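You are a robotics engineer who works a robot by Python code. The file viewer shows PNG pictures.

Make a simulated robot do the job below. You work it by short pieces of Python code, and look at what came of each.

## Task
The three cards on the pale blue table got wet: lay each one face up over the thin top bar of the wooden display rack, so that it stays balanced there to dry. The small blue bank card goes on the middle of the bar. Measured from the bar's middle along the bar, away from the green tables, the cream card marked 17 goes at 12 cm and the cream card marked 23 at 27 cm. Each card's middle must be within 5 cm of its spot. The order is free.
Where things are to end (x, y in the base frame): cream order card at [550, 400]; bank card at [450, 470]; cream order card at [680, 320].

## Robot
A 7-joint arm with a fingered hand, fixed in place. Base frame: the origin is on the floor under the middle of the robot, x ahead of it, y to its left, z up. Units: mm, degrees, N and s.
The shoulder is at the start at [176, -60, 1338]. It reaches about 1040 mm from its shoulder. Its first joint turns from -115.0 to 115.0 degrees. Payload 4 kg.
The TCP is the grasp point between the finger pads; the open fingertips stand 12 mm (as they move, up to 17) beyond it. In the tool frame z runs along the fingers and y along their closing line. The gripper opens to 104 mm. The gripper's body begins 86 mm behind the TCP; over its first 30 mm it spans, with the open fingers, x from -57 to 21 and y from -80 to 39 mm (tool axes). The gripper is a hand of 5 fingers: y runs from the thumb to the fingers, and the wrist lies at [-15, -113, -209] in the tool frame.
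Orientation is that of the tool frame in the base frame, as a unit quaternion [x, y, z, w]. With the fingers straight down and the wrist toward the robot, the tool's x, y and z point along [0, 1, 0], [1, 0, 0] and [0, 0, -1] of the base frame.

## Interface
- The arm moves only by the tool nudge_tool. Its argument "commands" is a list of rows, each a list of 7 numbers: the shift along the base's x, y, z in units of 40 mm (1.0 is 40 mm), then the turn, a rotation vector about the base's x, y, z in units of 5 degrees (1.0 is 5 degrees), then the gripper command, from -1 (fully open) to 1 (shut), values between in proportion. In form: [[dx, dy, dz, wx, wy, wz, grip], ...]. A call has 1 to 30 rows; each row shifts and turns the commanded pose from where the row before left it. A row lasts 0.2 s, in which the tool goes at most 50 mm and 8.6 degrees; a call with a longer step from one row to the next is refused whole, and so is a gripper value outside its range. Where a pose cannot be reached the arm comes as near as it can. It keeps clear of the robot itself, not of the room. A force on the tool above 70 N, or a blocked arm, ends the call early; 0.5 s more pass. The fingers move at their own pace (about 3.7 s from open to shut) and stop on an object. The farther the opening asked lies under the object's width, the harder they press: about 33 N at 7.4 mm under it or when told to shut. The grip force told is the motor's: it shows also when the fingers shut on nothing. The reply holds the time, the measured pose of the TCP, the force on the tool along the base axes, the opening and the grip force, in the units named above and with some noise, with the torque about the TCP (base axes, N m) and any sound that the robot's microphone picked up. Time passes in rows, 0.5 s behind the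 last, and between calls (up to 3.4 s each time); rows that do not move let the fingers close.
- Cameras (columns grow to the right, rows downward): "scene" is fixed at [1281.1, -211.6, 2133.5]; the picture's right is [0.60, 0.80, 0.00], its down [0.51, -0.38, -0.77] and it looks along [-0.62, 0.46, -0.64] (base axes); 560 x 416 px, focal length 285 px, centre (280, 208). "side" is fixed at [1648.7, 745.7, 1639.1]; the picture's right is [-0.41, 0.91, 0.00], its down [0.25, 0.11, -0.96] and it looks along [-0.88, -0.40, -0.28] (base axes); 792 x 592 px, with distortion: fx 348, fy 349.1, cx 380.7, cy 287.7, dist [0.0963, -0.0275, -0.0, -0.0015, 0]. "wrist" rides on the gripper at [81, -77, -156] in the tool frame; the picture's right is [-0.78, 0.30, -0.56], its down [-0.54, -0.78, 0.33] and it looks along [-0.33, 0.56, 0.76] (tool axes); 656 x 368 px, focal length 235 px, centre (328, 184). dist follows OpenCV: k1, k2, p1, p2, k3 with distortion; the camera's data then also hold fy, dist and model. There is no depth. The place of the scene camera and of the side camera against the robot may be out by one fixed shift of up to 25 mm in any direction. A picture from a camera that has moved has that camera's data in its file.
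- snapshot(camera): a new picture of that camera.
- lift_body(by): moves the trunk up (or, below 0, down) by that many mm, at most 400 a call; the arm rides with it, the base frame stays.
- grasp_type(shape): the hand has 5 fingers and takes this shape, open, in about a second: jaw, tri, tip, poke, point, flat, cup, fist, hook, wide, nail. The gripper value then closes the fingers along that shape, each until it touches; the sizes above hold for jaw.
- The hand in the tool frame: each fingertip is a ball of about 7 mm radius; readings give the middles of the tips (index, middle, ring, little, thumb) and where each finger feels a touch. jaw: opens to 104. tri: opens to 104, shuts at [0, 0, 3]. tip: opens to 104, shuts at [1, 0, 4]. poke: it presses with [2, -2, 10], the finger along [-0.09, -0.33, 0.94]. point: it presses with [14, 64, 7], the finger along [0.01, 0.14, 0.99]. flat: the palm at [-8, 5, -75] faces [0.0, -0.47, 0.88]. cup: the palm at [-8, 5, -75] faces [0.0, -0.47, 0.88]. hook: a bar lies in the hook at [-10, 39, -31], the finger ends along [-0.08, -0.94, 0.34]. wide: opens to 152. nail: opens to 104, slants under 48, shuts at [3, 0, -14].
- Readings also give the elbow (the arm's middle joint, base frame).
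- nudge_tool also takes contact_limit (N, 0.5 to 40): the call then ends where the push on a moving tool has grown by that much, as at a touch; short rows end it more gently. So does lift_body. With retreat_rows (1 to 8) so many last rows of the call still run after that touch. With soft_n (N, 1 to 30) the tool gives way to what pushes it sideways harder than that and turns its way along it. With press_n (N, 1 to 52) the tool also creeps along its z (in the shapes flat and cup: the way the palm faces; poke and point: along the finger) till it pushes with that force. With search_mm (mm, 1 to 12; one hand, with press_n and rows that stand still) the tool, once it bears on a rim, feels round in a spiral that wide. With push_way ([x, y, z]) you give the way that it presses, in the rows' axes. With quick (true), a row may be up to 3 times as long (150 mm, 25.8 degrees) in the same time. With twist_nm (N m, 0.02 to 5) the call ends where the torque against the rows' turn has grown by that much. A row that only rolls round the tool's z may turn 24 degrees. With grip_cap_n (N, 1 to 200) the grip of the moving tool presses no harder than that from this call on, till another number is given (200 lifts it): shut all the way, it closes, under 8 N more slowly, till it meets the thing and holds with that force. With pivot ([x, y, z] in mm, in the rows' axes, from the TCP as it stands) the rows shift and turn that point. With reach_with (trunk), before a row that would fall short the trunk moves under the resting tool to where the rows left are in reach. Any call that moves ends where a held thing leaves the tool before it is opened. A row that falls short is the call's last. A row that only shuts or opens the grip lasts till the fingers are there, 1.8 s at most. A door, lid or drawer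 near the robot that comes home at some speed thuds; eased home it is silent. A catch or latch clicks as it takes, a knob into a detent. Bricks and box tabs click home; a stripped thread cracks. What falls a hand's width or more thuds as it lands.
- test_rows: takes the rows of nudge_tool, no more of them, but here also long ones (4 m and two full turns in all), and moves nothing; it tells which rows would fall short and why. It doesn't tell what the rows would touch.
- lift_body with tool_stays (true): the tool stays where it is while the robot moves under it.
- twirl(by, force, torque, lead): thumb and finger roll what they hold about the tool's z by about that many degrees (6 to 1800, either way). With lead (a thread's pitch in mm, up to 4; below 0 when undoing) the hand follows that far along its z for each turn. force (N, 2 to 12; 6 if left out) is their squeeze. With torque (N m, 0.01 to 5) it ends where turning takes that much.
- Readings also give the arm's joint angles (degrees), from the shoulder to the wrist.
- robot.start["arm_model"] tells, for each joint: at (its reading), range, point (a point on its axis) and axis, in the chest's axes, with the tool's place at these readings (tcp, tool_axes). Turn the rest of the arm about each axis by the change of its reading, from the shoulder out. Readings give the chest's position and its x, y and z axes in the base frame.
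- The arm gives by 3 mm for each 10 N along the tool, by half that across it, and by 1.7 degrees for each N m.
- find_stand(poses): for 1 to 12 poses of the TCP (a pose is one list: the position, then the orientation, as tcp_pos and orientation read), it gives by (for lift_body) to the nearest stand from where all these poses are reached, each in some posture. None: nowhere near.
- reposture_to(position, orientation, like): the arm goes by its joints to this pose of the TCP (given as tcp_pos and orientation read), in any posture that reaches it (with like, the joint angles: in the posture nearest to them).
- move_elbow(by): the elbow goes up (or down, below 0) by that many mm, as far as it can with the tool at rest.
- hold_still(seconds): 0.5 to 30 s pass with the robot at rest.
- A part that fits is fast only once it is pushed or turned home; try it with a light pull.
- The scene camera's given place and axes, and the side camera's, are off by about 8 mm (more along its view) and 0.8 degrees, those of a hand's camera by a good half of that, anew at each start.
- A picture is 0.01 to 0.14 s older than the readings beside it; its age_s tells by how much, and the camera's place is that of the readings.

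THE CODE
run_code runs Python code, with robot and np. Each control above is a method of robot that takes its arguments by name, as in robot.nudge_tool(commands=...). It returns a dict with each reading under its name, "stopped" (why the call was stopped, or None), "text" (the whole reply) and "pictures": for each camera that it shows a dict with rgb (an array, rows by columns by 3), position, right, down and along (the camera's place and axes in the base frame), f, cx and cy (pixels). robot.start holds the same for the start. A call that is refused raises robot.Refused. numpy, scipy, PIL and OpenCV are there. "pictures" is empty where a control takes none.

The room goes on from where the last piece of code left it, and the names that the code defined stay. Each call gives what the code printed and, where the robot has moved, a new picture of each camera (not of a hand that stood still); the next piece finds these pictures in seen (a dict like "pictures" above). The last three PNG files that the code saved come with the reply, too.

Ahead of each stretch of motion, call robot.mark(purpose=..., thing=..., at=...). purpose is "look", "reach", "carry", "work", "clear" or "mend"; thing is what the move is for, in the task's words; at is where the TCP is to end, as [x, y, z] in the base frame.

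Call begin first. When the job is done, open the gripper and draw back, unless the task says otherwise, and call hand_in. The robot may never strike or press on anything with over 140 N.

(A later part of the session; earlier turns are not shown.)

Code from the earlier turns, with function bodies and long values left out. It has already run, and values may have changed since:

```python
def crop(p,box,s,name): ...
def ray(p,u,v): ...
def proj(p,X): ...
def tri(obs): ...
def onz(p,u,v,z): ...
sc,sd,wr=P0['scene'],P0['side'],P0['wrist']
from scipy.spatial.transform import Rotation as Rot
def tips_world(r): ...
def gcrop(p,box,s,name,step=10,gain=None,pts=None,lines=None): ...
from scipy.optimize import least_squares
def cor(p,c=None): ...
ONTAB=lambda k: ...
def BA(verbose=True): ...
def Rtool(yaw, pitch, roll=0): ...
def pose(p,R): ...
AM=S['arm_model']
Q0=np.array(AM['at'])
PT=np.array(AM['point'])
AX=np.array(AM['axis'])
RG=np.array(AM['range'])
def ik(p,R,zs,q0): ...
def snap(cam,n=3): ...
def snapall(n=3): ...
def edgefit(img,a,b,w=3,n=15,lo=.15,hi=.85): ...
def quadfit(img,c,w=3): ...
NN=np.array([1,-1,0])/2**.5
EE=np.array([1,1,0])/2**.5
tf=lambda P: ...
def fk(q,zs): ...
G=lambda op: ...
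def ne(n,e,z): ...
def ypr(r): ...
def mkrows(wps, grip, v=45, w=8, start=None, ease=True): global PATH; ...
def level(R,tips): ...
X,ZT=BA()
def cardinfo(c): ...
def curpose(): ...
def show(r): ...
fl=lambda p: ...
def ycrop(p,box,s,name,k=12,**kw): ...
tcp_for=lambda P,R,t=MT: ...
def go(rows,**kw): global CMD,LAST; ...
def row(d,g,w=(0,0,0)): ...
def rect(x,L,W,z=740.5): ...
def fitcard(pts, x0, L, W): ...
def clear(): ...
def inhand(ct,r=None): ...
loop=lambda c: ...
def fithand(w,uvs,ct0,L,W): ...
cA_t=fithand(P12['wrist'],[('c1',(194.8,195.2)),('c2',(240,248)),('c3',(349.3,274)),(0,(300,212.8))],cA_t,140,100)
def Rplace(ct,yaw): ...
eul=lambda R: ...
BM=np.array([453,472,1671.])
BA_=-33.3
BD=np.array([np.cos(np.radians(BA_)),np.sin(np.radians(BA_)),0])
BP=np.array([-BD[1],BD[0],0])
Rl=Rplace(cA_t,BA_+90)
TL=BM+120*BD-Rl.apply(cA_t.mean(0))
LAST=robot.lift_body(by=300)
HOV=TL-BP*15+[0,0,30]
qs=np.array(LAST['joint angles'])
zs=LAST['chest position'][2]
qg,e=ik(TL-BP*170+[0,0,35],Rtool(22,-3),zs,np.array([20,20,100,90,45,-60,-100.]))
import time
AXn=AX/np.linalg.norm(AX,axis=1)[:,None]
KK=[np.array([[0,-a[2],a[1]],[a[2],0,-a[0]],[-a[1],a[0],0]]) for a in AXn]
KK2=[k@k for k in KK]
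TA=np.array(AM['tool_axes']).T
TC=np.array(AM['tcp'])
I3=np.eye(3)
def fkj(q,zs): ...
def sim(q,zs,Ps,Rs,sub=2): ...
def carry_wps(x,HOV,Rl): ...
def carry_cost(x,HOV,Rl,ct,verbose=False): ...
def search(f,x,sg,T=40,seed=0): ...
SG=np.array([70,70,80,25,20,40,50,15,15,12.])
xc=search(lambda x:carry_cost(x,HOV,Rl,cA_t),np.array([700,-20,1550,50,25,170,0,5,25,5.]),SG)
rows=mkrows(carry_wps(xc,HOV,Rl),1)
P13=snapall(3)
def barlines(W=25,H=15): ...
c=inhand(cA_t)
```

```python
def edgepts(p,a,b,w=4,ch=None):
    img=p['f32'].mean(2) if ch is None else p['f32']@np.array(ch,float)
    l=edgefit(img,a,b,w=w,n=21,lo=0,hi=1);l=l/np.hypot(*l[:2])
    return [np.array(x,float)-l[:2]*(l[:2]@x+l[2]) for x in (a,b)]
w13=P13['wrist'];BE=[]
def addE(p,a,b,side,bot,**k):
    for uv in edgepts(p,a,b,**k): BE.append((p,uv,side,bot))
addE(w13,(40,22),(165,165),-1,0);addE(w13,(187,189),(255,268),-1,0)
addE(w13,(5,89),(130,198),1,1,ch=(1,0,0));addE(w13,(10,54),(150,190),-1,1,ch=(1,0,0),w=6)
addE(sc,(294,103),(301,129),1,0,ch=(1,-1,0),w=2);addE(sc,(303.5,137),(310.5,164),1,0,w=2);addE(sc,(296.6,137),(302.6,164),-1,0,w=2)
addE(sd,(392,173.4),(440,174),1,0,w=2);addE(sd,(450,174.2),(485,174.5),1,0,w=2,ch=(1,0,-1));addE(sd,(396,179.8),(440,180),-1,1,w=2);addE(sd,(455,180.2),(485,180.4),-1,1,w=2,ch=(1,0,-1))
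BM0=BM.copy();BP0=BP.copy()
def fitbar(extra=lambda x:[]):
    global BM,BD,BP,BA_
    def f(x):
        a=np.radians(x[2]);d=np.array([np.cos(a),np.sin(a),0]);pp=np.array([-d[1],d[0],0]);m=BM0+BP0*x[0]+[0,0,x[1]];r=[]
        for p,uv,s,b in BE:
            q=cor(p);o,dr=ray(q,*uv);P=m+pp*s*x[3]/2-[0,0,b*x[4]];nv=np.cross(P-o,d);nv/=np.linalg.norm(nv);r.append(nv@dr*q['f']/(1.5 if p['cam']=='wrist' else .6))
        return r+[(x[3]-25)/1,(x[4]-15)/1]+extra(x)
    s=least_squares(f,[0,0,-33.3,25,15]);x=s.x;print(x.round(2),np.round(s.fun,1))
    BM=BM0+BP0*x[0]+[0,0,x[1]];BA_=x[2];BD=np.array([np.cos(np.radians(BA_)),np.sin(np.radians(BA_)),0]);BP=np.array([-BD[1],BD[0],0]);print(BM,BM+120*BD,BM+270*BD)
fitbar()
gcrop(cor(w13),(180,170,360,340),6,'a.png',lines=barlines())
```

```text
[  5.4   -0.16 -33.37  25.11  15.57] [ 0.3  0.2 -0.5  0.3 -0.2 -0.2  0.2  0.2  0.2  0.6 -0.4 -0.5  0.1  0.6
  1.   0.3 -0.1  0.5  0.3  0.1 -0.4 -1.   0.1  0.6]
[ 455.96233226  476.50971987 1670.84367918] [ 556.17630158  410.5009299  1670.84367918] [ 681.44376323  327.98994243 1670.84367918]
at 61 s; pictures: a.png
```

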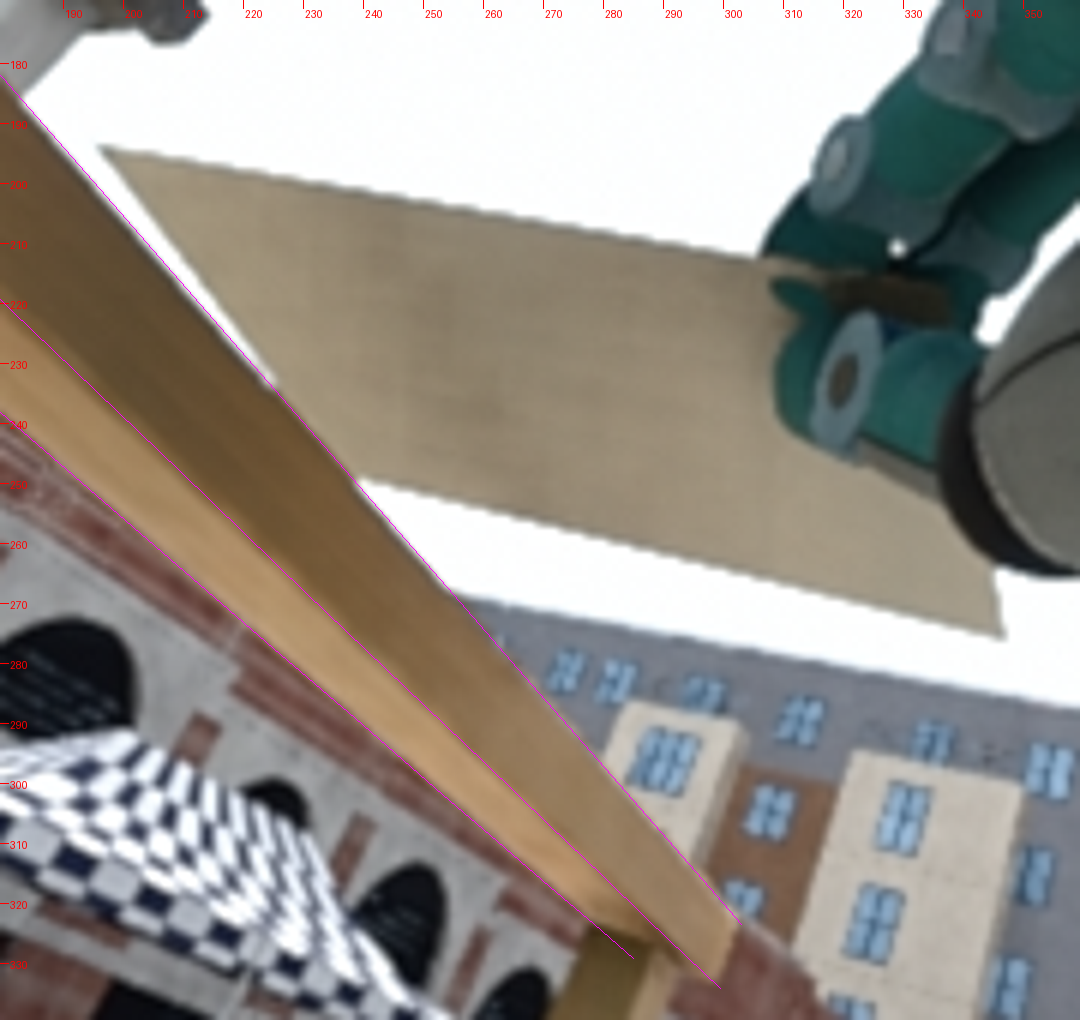

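```python
cA_t=fithand(w13,[('c1',(195.3,193.5)),('c3',(347.3,276)),(0,(300,211.5)),(2,(240,249)),(2,(300,264.3)),(1,(222,230))],cA_t,140,100)
Rl=Rplace(cA_t,BA_+90);TL=BM+120*BD-Rl.apply(cA_t.mean(0));print(eul(Rl),TL)
CMD=None
go(mkrows([(TL+[0,0,22],Rl),(TL+[0,0,4],Rl)],1,v=12))
P14=snapall(4)
c=inhand(cA_t); bf=lambda c:np.stack([(c-BM)@BD,(c-BM)@BP,(c-BM)[...,2]],-1).round(1); print(bf(c),bf(c.mean(0)))
gcrop(cor(P14['wrist']),(160,120,400,330),5,'a.png',step=20,lines=[loop(c)]+barlines())
gcrop(cor(P14['scene']),(265,110,335,160),14,'b.png',pts=c)
gcrop(cor(P14['side']),(390,150,480,200),11,'c.png',pts=c)
```

```text
res [ 0.  -0.2 -0.1 -0.3  0.2 -0.6  0.1  0.3 -0.2  0.  -0.3 -0.2]
[[ -1.8   1.2 -16.2]
 [ 97.4  -0.7  82.6]
 [ 27.3 -13.  152.8]
 [-71.9 -11.2  54. ]] mid [12.7 -5.9 68.3]
[11.8 -5.6 -4.5] [ 491.48442468  384.52642862 1671.11199079]
t 62.7 stop None | tcp [492.8, 388.1, 1673.3] ne [ 74.  622.9] q [0.401, 0.54, 0.557, 0.487] | F [0.0, -0.1, -0.5] M [0.0, -0.01, 0.02] open 0.0 gf 8.8 touch [[10.0, 1.9, 3.5], [-7.9, -0.3, 3.7], None, None, [-0.3, -0.2, 2.8]] 
   tips [[8.9, 6.3, 4.1], [-8.4, 5.0, 4.3], [1.4, -4.6, 2.8]] J [35.9, 6.0, 121.8, 87.0, 42.1, -70.9, -86.7] elbow [268.0, -47.2, 1463.4] {}
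[[ 69.2 -66.4   2.2]
 [ 68.1  73.6   1.9]
 [168.1  74.4   1.9]
 [169.2 -65.6   2.2]] [118.7   4.    2.1]
at 63 s; pictures: scene, wrist, side, a.png, b.png, c.png
```

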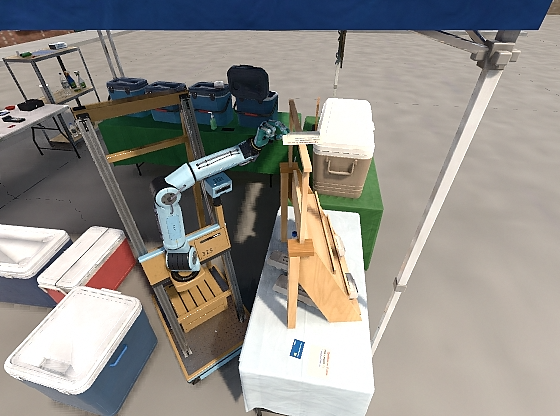

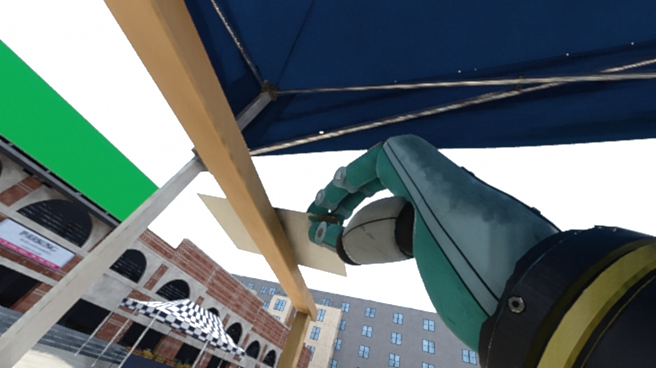

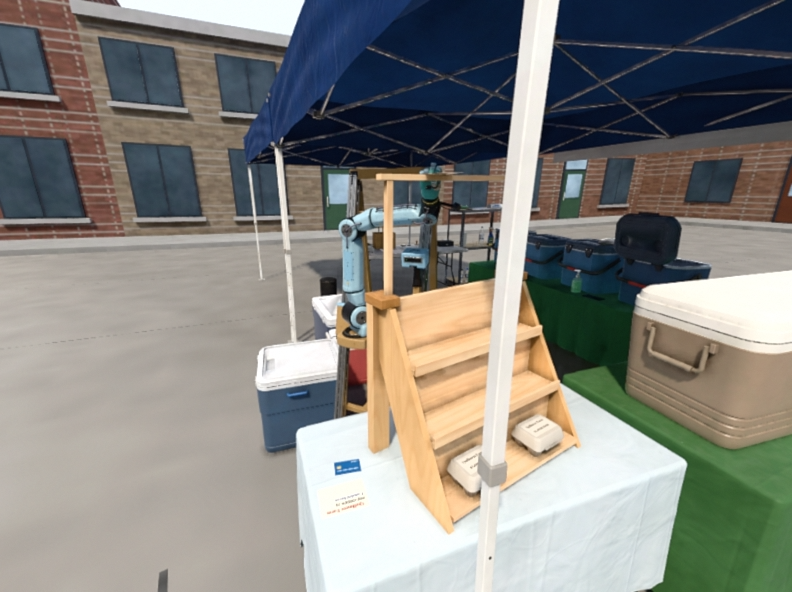

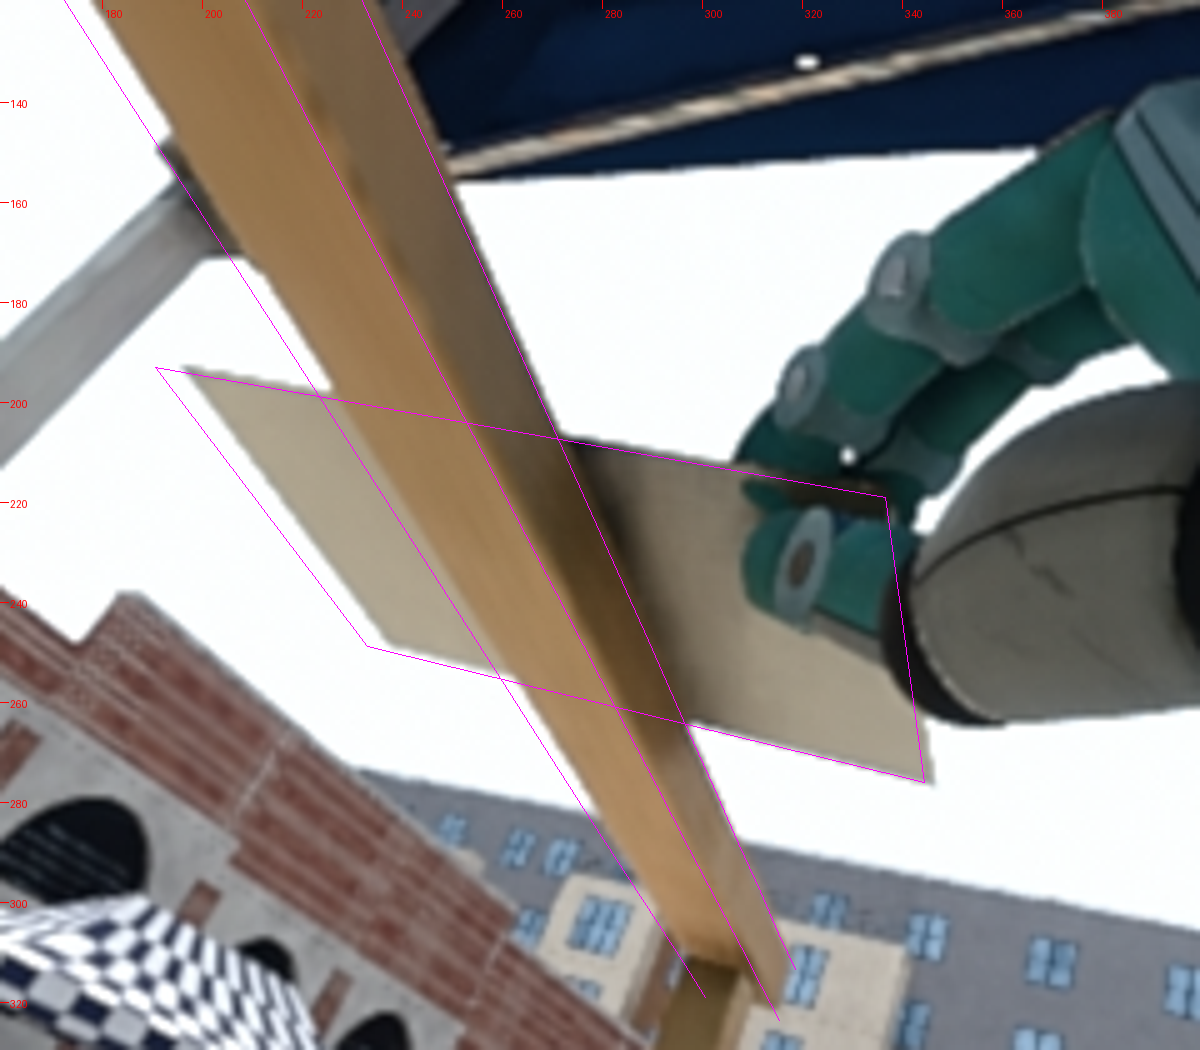

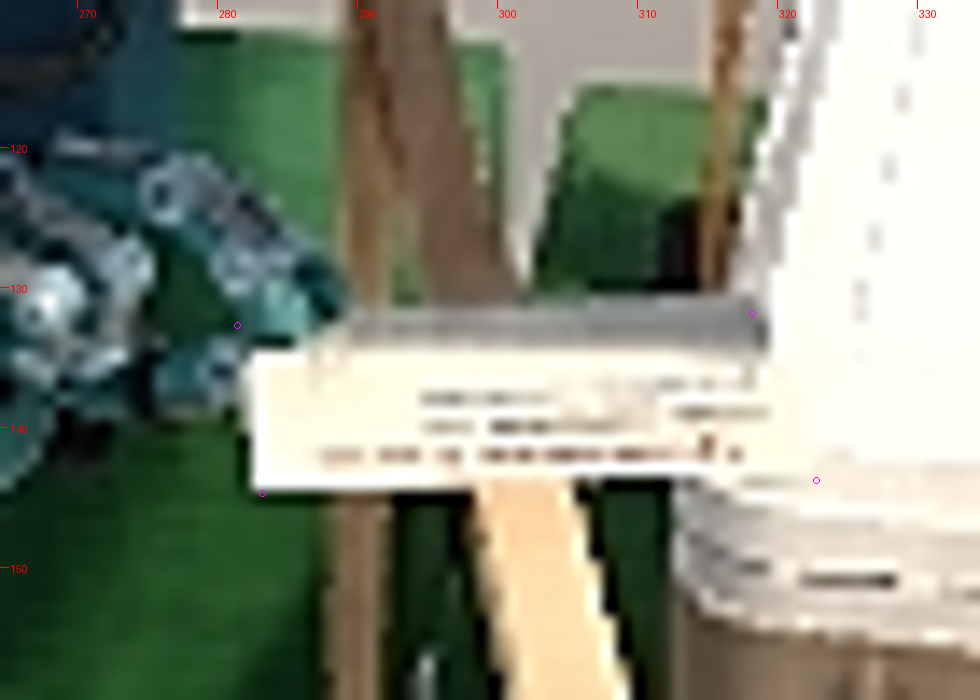

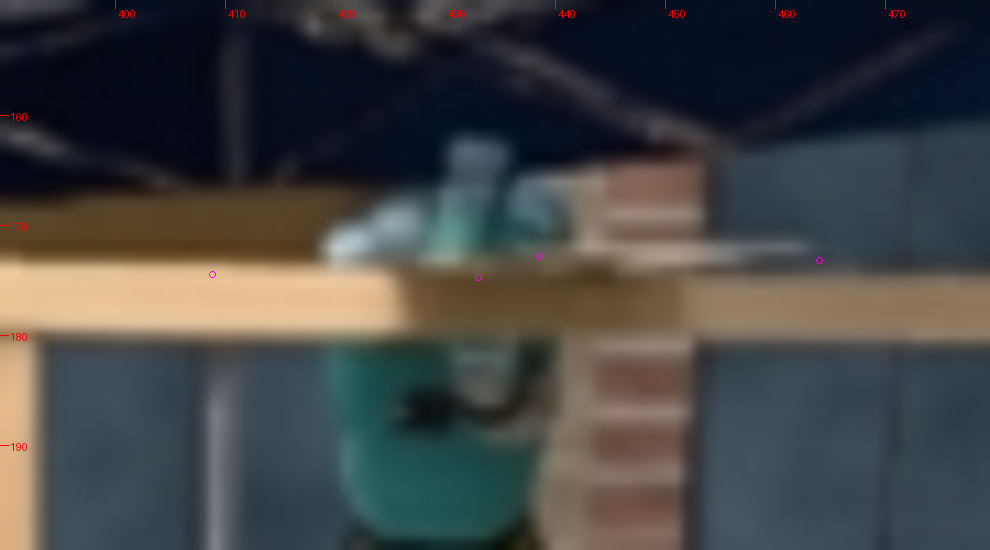

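```python
go([row((-BP*2.5+[0,0,-2.5])/2,1)]*2)
robot.mark(purpose='clear',thing='cream card marked 17',at=fl(TL-BP*60))
go([row((0,0,0),G(30))])
P15=snapall(4)
c=inhand(cA_t)
gcrop(cor(P15['wrist']),(160,120,400,330),5,'a.png',step=20,lines=[loop(c)])
gcrop(cor(P15['scene']),(265,110,335,160),14,'b.png',pts=c)
gcrop(cor(P15['side']),(390,150,480,200),11,'c.png',pts=c)
```

```text
t 63.6 stop None | tcp [489.7, 385.2, 1669.3] ne [ 73.9 618.6] q [0.402, 0.539, 0.557, 0.487] | F [-0.5, -0.7, -0.6] M [-0.01, -0.04, 0.02] open 0.0 gf 9.2 touch [[10.1, 1.8, 2.7], [-7.5, -0.6, 3.2], None, None, [0.6, -0.7, 2.9]] 
   tips [[8.9, 6.3, 4.1], [-8.4, 5.0, 4.3], [1.4, -4.6, 2.8]] J [35.7, 6.7, 122.3, 87.8, 41.6, -71.8, -87.0] elbow [273.6, -51.2, 1459.4] {}
t 65.6 stop None | tcp [489.4, 385.3, 1669.6] ne [ 73.6 618.5] q [0.403, 0.539, 0.556, 0.487] | F [0.3, -0.1, 0.1] M [-0.02, 0.02, 0.04] open 29.3 gf 0.1 touch None 
   tips [[8.6, 21.9, 4.3], [-9.6, 21.8, 4.1], [0.1, -23.1, 3.0]] J [35.7, 6.6, 122.3, 87.7, 41.7, -71.7, -87.1] elbow [273.6, -51.2, 1459.4] {}
at 66 s; pictures: scene, wrist, side, a.png, b.png, c.png
```

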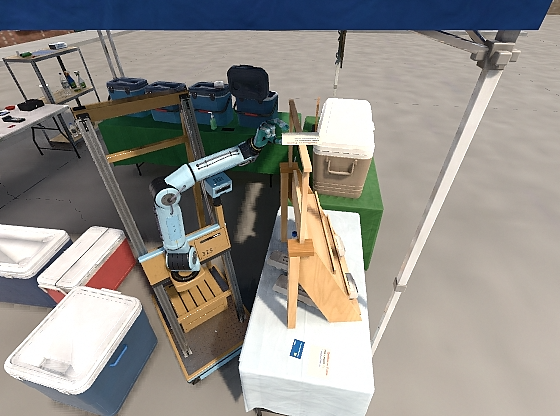

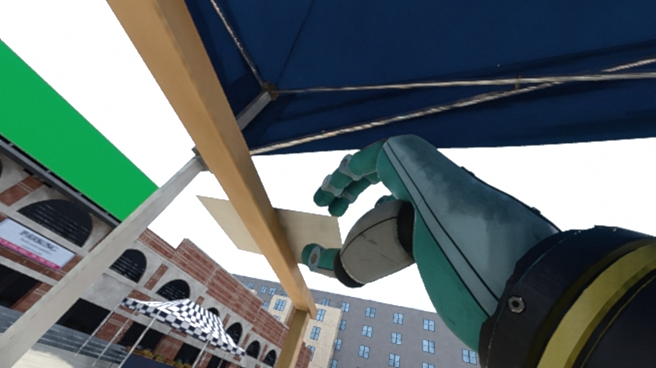

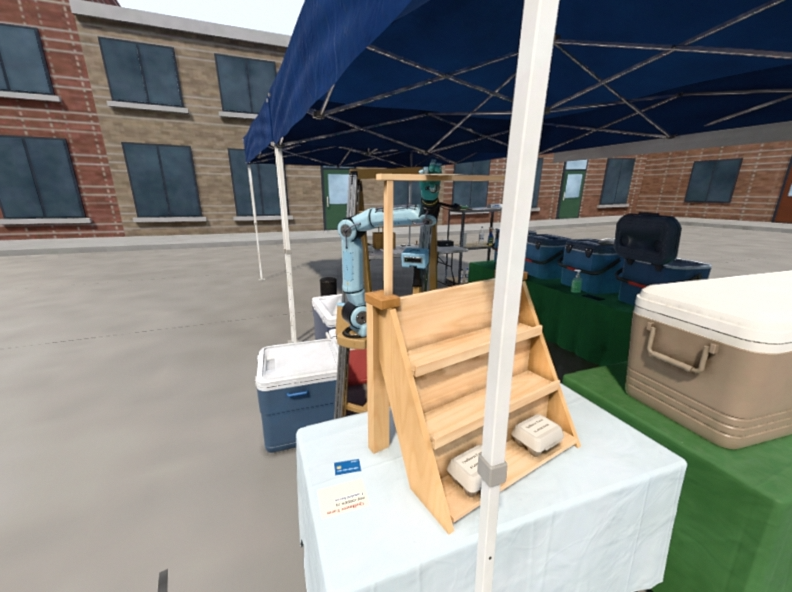

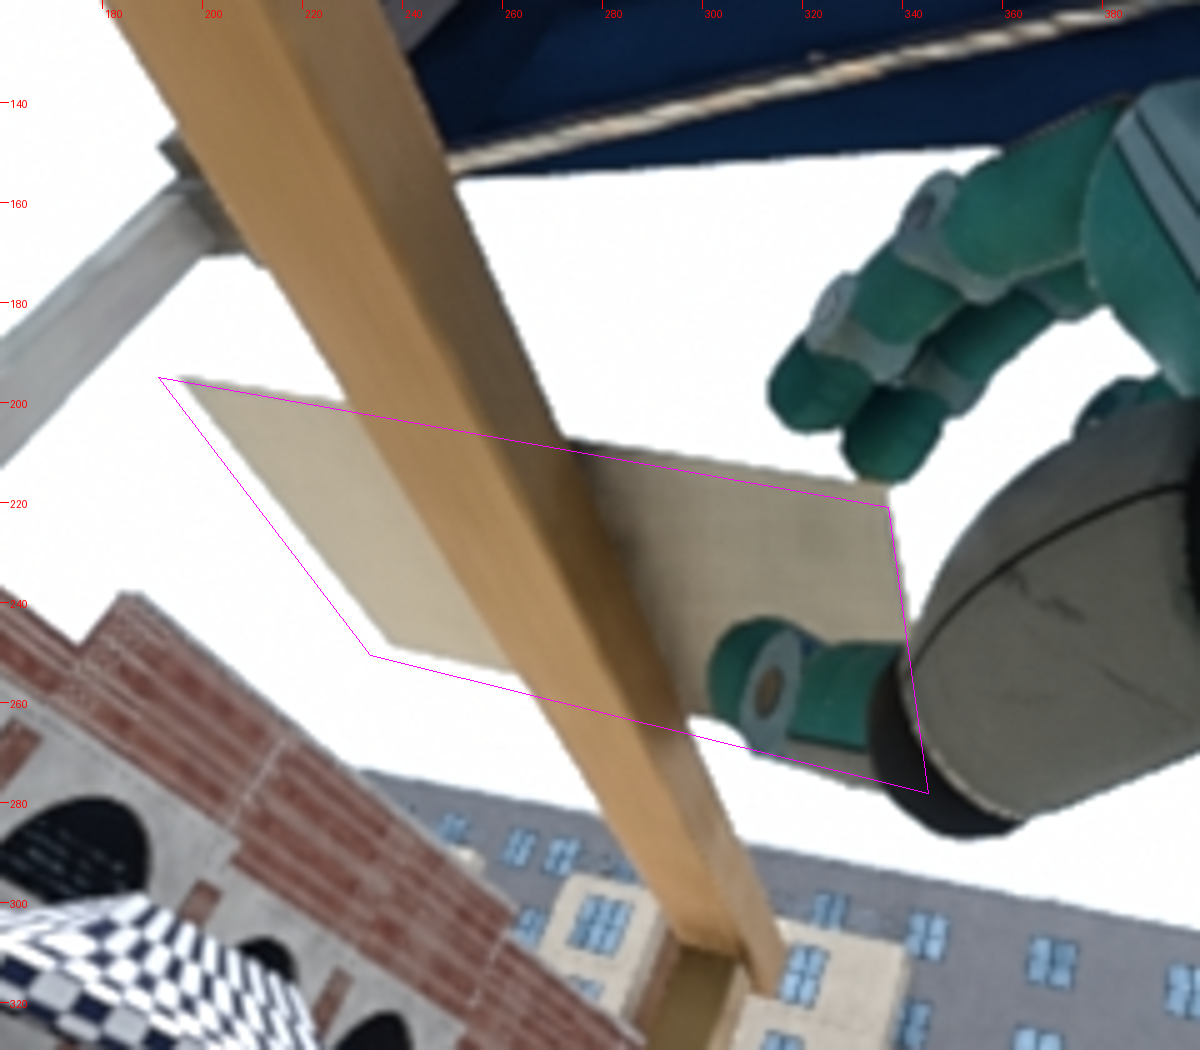

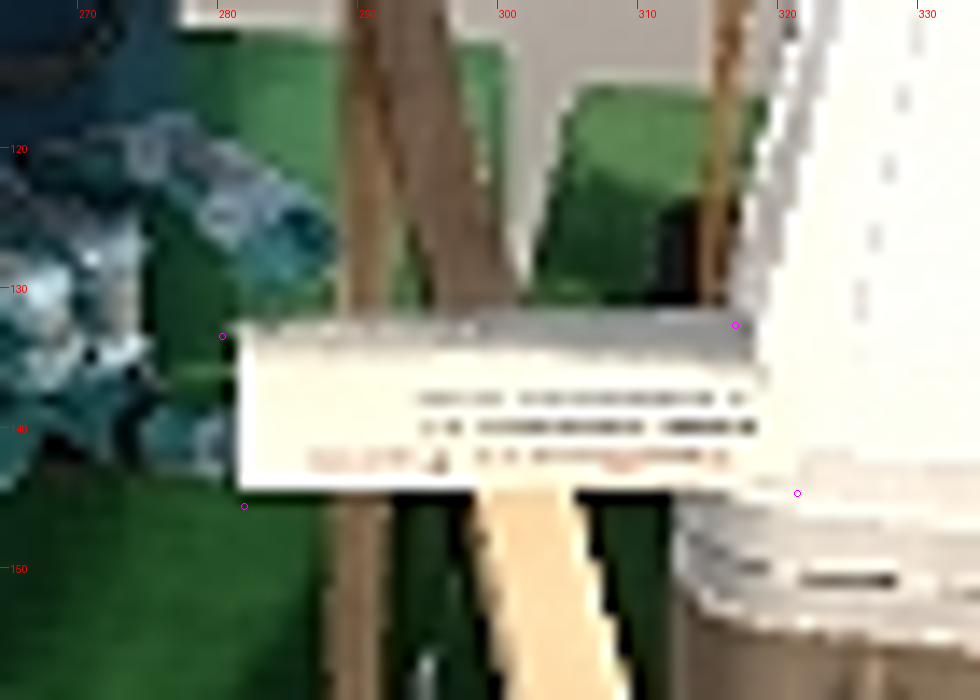

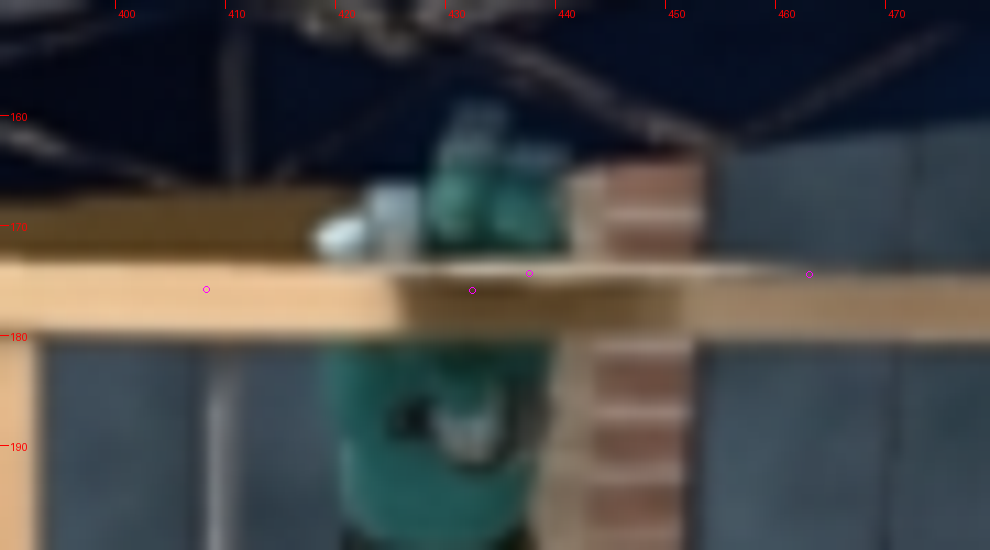

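```python
HAND=np.array([[0,-23,3,10],[9,22,4,9],[-9,22,4,9],[12,48,-40,12],[-10,50,-40,12],[-28,25,-30,12],[-45,18,-42,12],[-26,-7,-54,10],[0,-40,-35,13],[5,-52,-80,24],[-15,15,-90,42],[-15,-30,-115,42],[-15,-70,-150,48],[-15,-113,-209,52],[81,-77,-156,24],[50,-77,-160,15]],float)
OBST=[((-345,-13,1340),(335,13,1671)),((-360,-75,740),(360,70,1345)),((-345,0,740),(345,200,1150)),((70,-70,1670),(170,70,1672))]
def dist_pts(W):
    b=np.stack([(W-BM)@BD,(W-BM)@BP,W[...,2]],-1)
    d=np.min([np.linalg.norm(np.maximum(np.maximum(np.array(lo)-b,b-np.array(hi)),0),axis=-1) for lo,hi in OBST],0)
    dt=np.linalg.norm(np.maximum(np.stack([W@NN-560,477-W@EE,W[...,2]-740],-1),0),axis=-1)
    return np.minimum(d,dt)
def path_cost(wps,ct=None,verbose=False):
    rows=mkrows(wps,1);Ps,Rs=PATH
    Q,err,PP=sim(LAST['joint angles'],LAST['chest position'][2],Ps,Rs)
    H=HAND
    if ct is not None:
        g=np.array([ct[0]+(ct[1]-ct[0])*a+(ct[3]-ct[0])*b for a in np.linspace(0,1,5) for b in (0,.5,1)]);H=np.vstack([HAND,np.hstack([g,np.zeros((len(g),1))])])
    W=Ps[:,None]+np.einsum('kij,nj->kni',Rs.as_matrix(),H[:,:3]);d=(dist_pts(W)-H[:,3]).min(1)
    need=np.minimum(45,np.minimum(d[0]+.45*np.maximum(np.linalg.norm(Ps-Ps[0],axis=1)-20,0),d[-1]+.25*np.maximum(np.linalg.norm(Ps-Ps[-1],axis=1)-20,0)))
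    marg=np.minimum(Q-RG[:,0],RG[:,1]-Q).min(0);tr=np.abs(np.diff(Q,axis=0))
    if verbose: print('rows',len(rows),'err',round(err,1),'marg',marg.round(0));print(np.hstack([Ps,np.array([eul(r) for r in Rs]),Q,d[:,None]]).round(0).astype(int)[[0,1]+list(range(2,len(Ps),2))])
    return tr.sum()*.4+(tr**2).sum()*.02+err*30+np.maximum(need-d,0).sum()*10+(np.maximum(0,20-marg)**2).sum()+len(rows)*6+np.linalg.norm(np.diff(Ps,axis=0),axis=1).sum()*.25
def back_wps(x,END,RE):
    p,R=curpose()
    return [(p-BP*x[10]+BD*x[11],R),(x[0:3],Rtool(x[3],x[4])),(x[5:8],Rtool(x[8],x[9])),(END,RE)]
Rb=Rtool(125.6,94)*Rot.from_euler('y',0.8,degrees=True)
END=ne(465,725,1115)
SG2=np.array([50,50,50,15,12,50,50,60,20,15,15,15.])
xb=search(lambda x:path_cost(back_wps(x,END,Rb)),np.array([750,0,1700,10,10,870,0,1400,70,60,90,20.]),SG2,T=45)
path_cost(back_wps(xb,END,Rb),verbose=True)
rows=mkrows(back_wps(xb,END,Rb),lambda s:G(30 if s<.1 else 50));print(robot.test_rows(commands=rows[:30])['text'])
```

```text
2123 10553.162492262818 [ 621.  201. 1699.   -7.   32.  826.   95. 1299.  100.  127.   56.  -19.]
rows 26 err 303.8 marg [76. 25. 11. 24. 67.  0.  0.]
[[ 490  382 1673   12   -6   -4   36    7  122   88   42  -72  -87   10]
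 [ 477  367 1673   11   -5   -4   35   10  127   90   40  -76  -92   11]
 [ 479  333 1676    9    0   -3   35   14  133   89   43  -80  -99   28]
 [ 536  271 1686    2   14   -1   35   17  133   80   55  -83 -111   49]
 [ 601  222 1665   -1   28   -6   34   21  131   73   66  -84 -124   72]
 [ 646  192 1622   -2   40  -17   34   27  133   71   75  -84 -139   89]
 [ 678  173 1578   -4   49  -31   32   33  133   69   83  -86 -154   76]
 [ 704  158 1535  -10   58  -49   28   37  131   65   91  -90 -169   70]
 [ 726  147 1493  -21   64  -72   22   41  129   59   95  -96 -172   72]
 [ 748  137 1447  -37   67 -100   15   46  128   51   95 -106 -172   75]
 [ 772  130 1394  -53   68 -130    8   51  128   43   92 -114 -172   78]
 [ 796  129 1328  -64   67 -155    3   56  126   34   94 -115 -172   56]
 [ 819  139 1247  -68   70 -174   -1   63  126   28   96 -115 -172   61]
 [ 836  163 1163  -68   78  173   -3   73  131   27   97 -115 -172   64]
 [ 841  184 1115  -66   86  169   -4   78  136   26   96 -115 -172   60]]
would fall short: row 13, 14, 15, 16, 17, 18, 19, 20, 21, 22 (row 13: joint 7 at its end (1 is at the shoulder); short by 11.0 mm and 4.0 degrees; another posture of the arm reaches the last pose; with reach_with the robot looks for a place from which the rows are in reach)
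fingertips at the last pose, as now bent (base frame): [[822.0, 198.0, 1107.0], [837.0, 209.0, 1107.0], [865.0, 198.0, 1167.0], [874.0, 204.0, 1174.0], [855.0, 167.0, 1111.0]]
at 66 s; pictures: scene, wrist, side
```

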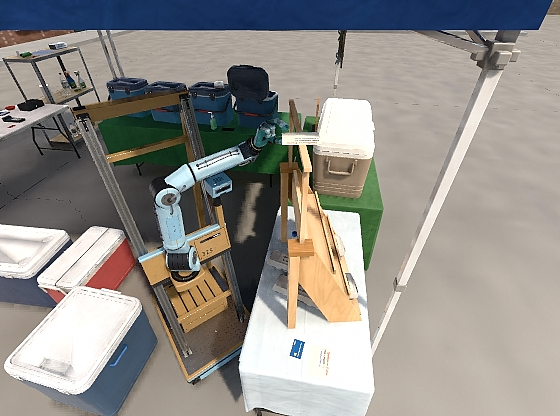

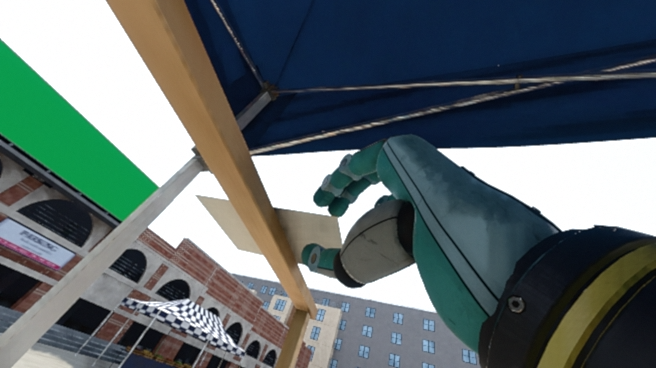

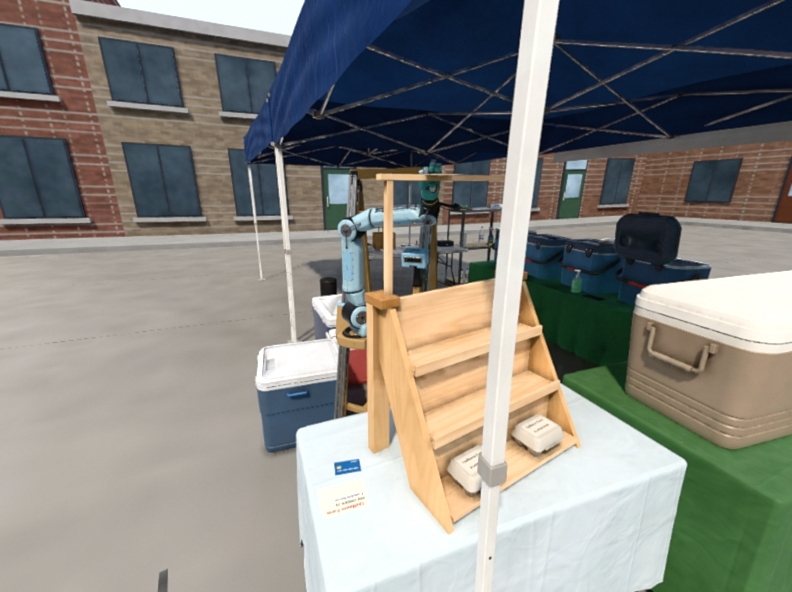

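```python
END=ne(520,690,1200); RE=Rtool(112,62)
x0=np.array([780,130,1740,-10,-5,900,-160,1640,45,8,70,10.])
print(path_cost(back_wps(x0,END,RE)))
xb=search(lambda x:path_cost(back_wps(x,END,RE)),x0,SG2*.6,T=50)
path_cost(back_wps(xb,END,RE),verbose=True)
rows=mkrows(back_wps(xb,END,RE),lambda s:G(30 if s<.1 else 50));print(robot.test_rows(commands=rows[:30])['text'])
```

```text
921.561349249976
2538 620.156675891008 [ 573.  223. 1685.  -22.  -13.  888.  138. 1582.   33.   -2.   32.  -31.]
rows 25 err 0.0 marg [ 63.  25.  19.  43. 122.  20.  74.]
[[ 490  382 1673   12   -6   -4   36    7  122   88   42  -72  -87   10]
 [ 474  372 1673   10   -6   -4   35    9  126   89   40  -76  -91   10]
 [ 480  339 1675    4   -8   -4   37   11  128   91   37  -82  -95   23]
 [ 537  272 1679  -10  -11   -2   42   13  126   93   32  -88  -98   47]
 [ 611  224 1667  -10  -11   -1   45   20  123   96   26  -84  -93   66]
 [ 692  192 1646    0   -9   -1   46   30  121   98   19  -73  -85   78]
 [ 770  170 1613   14   -5   -2   46   42  119   98   10  -56  -78   97]
 [ 815  155 1562   28    1   -6   48   52  119   97    6  -34  -75  125]
 [ 839  145 1506   41   10  -10   49   59  117   94    5  -12  -75  146]
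 [ 852  138 1449   53   19  -13   49   61  114   87    5   11  -74  162]
 [ 859  133 1393   64   30  -15   46   62  108   78    4   34  -73  153]
 [ 861  128 1335   76   40  -14   40   62  102   67    2   55  -73  143]
 [ 860  124 1275   90   51  -11   32   63   96   56   -1   75  -72  137]
 [ 857  121 1216  107   60   -3   25   65   90   47   -5   91  -74  133]]
every row is in reach
fingertips at the last pose, as now bent (base frame): [[840.0, 139.0, 1205.0], [857.0, 145.0, 1205.0], [892.0, 102.0, 1243.0], [903.0, 102.0, 1249.0], [863.0, 105.0, 1184.0]]
at 66 s; pictures: scene, wrist, side
```

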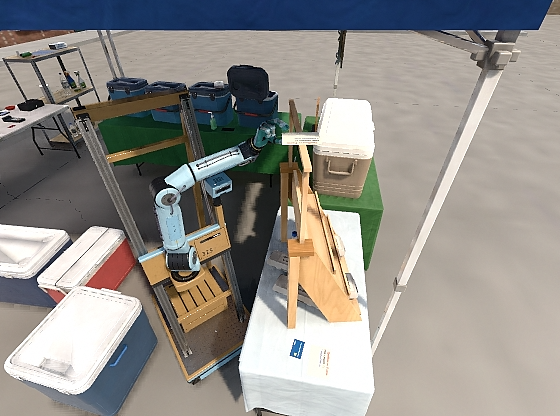

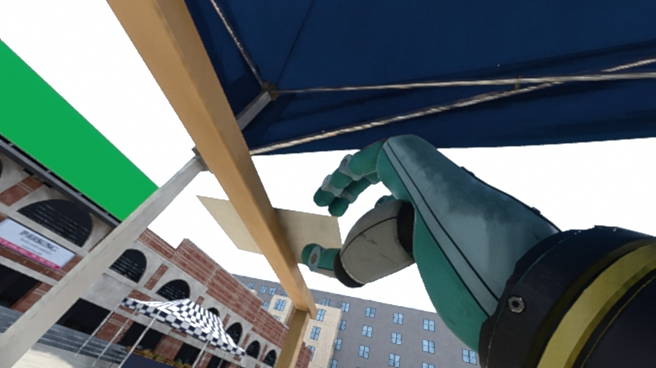

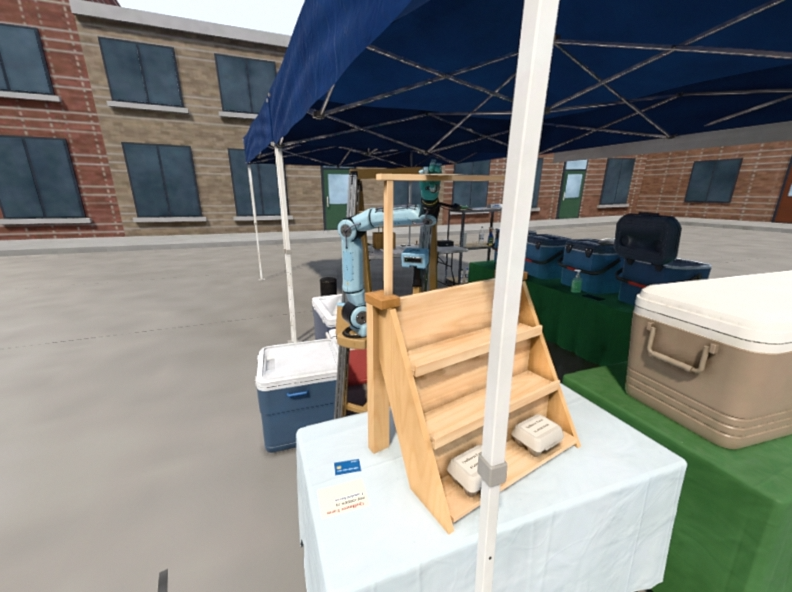

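```python
xb[10]=58;xb[11]=-35;xb[0:3]+=-BP*10
rows=mkrows(back_wps(xb,END,RE),lambda s:G(30 if s<.1 else 50));t=robot.test_rows(commands=rows[:30])['text'];print(len(rows),t[:60])
if t.startswith('every'):
    robot.mark(purpose='clear',thing='cream card marked 17',at=fl(END))
    go(rows)
    robot.mark(purpose='reach',thing='bank card',at=fl(ne(403,744,755)))
    LAST=robot.lift_body(by=-300);CMD=None;show(LAST)
    P16=snapall(3)
    bk=np.array([X['b%d'%i] for i in (1,2,3,4)])
    gcrop(cor(P16['wrist']),(0,0,656,368),2,'a.png',step=20,pts=bk)
```

```text
26 every row is in reach
fingertips at the last pose, as now be
t 71.3 stop None | tcp [855.3, 122.3, 1196.4] ne [518.3 691.3] q [-0.186, 0.951, 0.242, -0.048] | F [0.0, -0.1, 0.5] M [0.02, 0.02, 0.0] open 47.9 gf 0.1 touch None 
   tips [[8.9, 32.3, 4.2], [-8.9, 32.1, 3.6], [0.0, -32.0, 3.6]] J [22.8, 64.5, 85.9, 45.4, -3.0, 94.1, -75.4] elbow [602.5, -172.9, 1218.1] {}
t 75.2 stop None | tcp [855.2, 122.6, 898.2] ne [518.  691.4] q [-0.185, 0.952, 0.241, -0.048] | F [0.7, -0.2, -0.1] M [0.01, -0.01, -0.01] open 47.9 gf 0.0 touch None 
   tips [[8.9, 32.3, 4.2], [-8.9, 32.1, 3.6], [0.0, -32.0, 3.6]] J [32.3, 55.2, 77.9, 64.5, 10.8, 84.8, -81.9] elbow [604.3, -212.9, 973.3] {}
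at 75 s; pictures: scene, wrist, side, a.png
```

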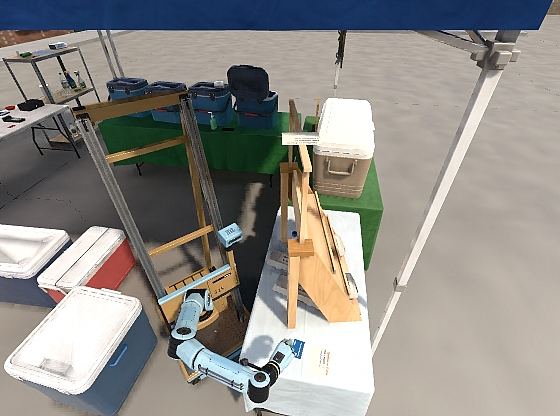

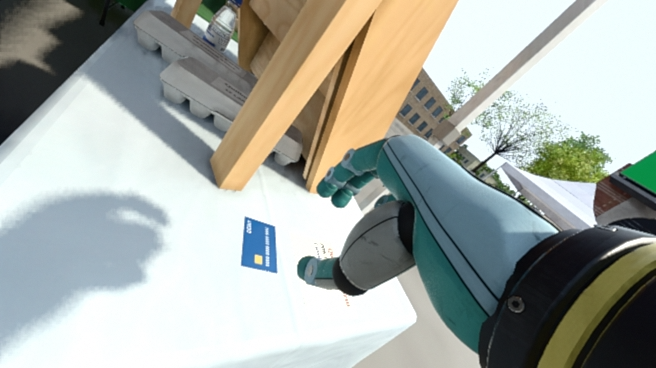

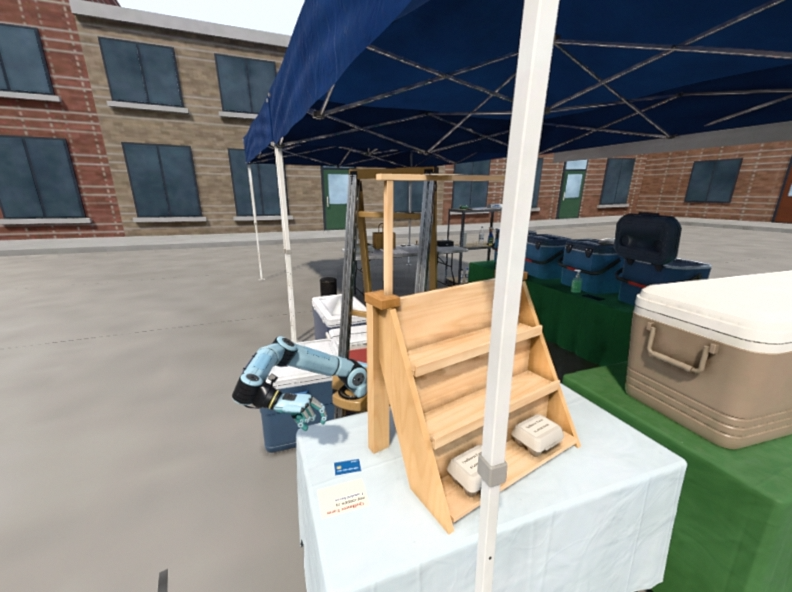

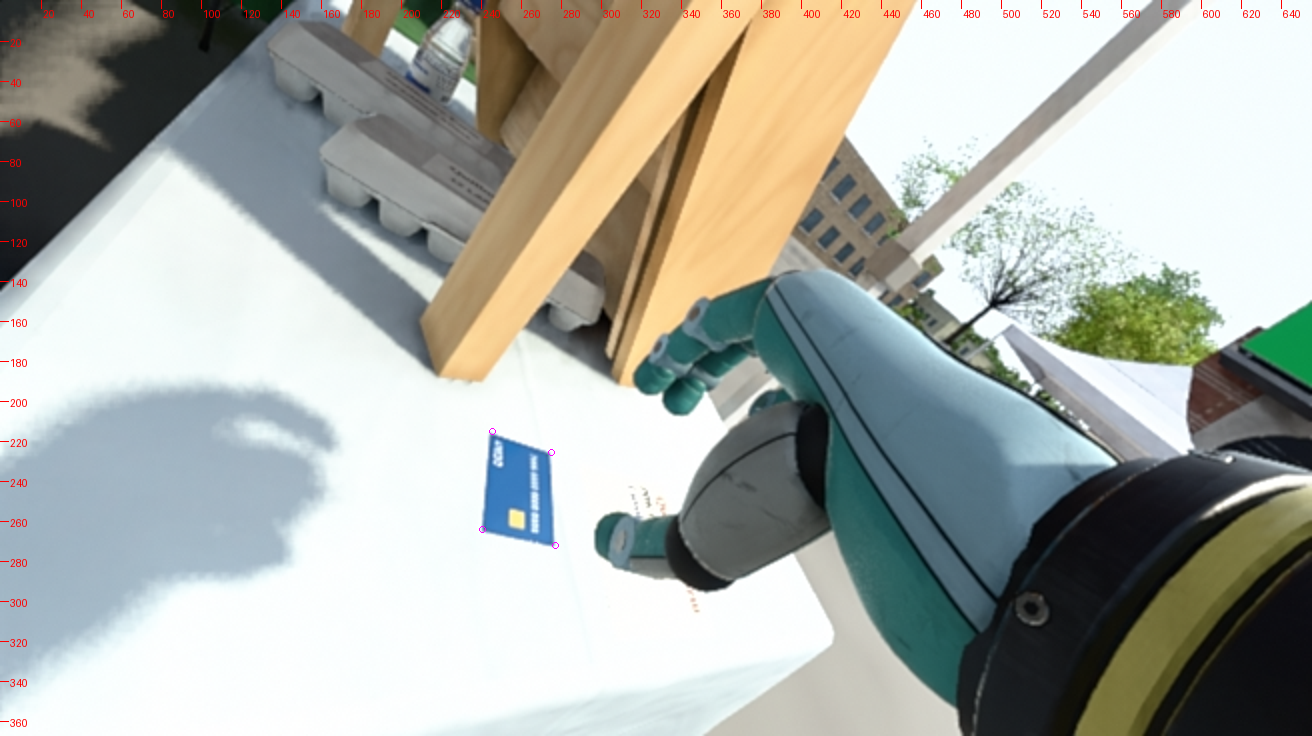

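```python
w=P16['wrist'];cw=cor(w)
uv=quadfit(w['f32'][...,0],proj(cw,bk));xk=fitcard([(onz(cw,*uv[i],740.8),'c%d'%i) for i in range(4)],[822,224,125],85.6,54)
cb=cardinfo(rect(xk,85.6,54))
print('rack',bf(np.array([onz(cw,u,v,740) for u,v in[(218.5,187.5),(240,189.5),(308,192)]])))
ax=np.array([np.cos(np.radians(xk[2])),np.sin(np.radians(xk[2])),0])
NT=np.array([0,31.5,12.]);Rb=Rtool(xk[2],94)*Rot.from_euler('y',0.8,degrees=True)
N0=(cb[1]+cb[2])/2+ax*9;N0[2]=740
T0=tcp_for(N0,Rb,NT);print('knuckle',bf(T0+Rb.apply([[24,60,-45],[-20,60,-45]])))
rows=mkrows([(T0-ax*15+[0,0,70],Rb),(T0+[0,0,12],Rb)],G(50),v=32,w=7);print(robot.test_rows(commands=rows)['text'][:80])
go(rows);print(T0)
P17=snapall(3)
gcrop(cor(P17['wrist']),(220,80,460,330),4,'a.png',step=20,pts=list(cb)+[N0])
```

```text
fit [822.7 221.4 126. ] res [-0.2  0.7  1.6 -0.1 -0.4 -1.2 -1.1  0.6]
corners ne [[463.2, 704.9], [378.7, 718.3], [387.1, 771.7], [471.7, 758.2]] mid [822.7 221.4 740.5] [425.2 738.3] sides [85.6 54.  85.6 54. ] yaw 126.0
rack [[ 343.   -49.4 -930.8]
 [ 341.1  -12.2 -930.8]
 [ 319.6  165.5 -930.8]]
knuckle [[ 359.6   -3.3 -875.6]
 [ 375.2   37.8 -876.3]]
every row is in reach
fingertips at the last pose, as now bent (base frame): [[7
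t 77.2 stop None | tcp [811.6, 237.3, 765.1] ne [406.1 741.7] q [-0.309, 0.95, -0.038, 0.004] | F [0.6, -0.5, 0.0] M [0.0, 0.01, 0.0] open 47.9 gf 0.2 touch None 
   tips [[8.9, 32.3, 4.2], [-8.9, 32.1, 3.6], [0.0, -32.0, 3.6]] J [12.9, 48.9, 65.3, 74.9, -10.9, 77.1, -82.5] elbow [616.8, -98.5, 1003.0] {}
[810.37125064 238.65766914 754.16693066]
at 77 s; pictures: scene, wrist, side, a.png
```

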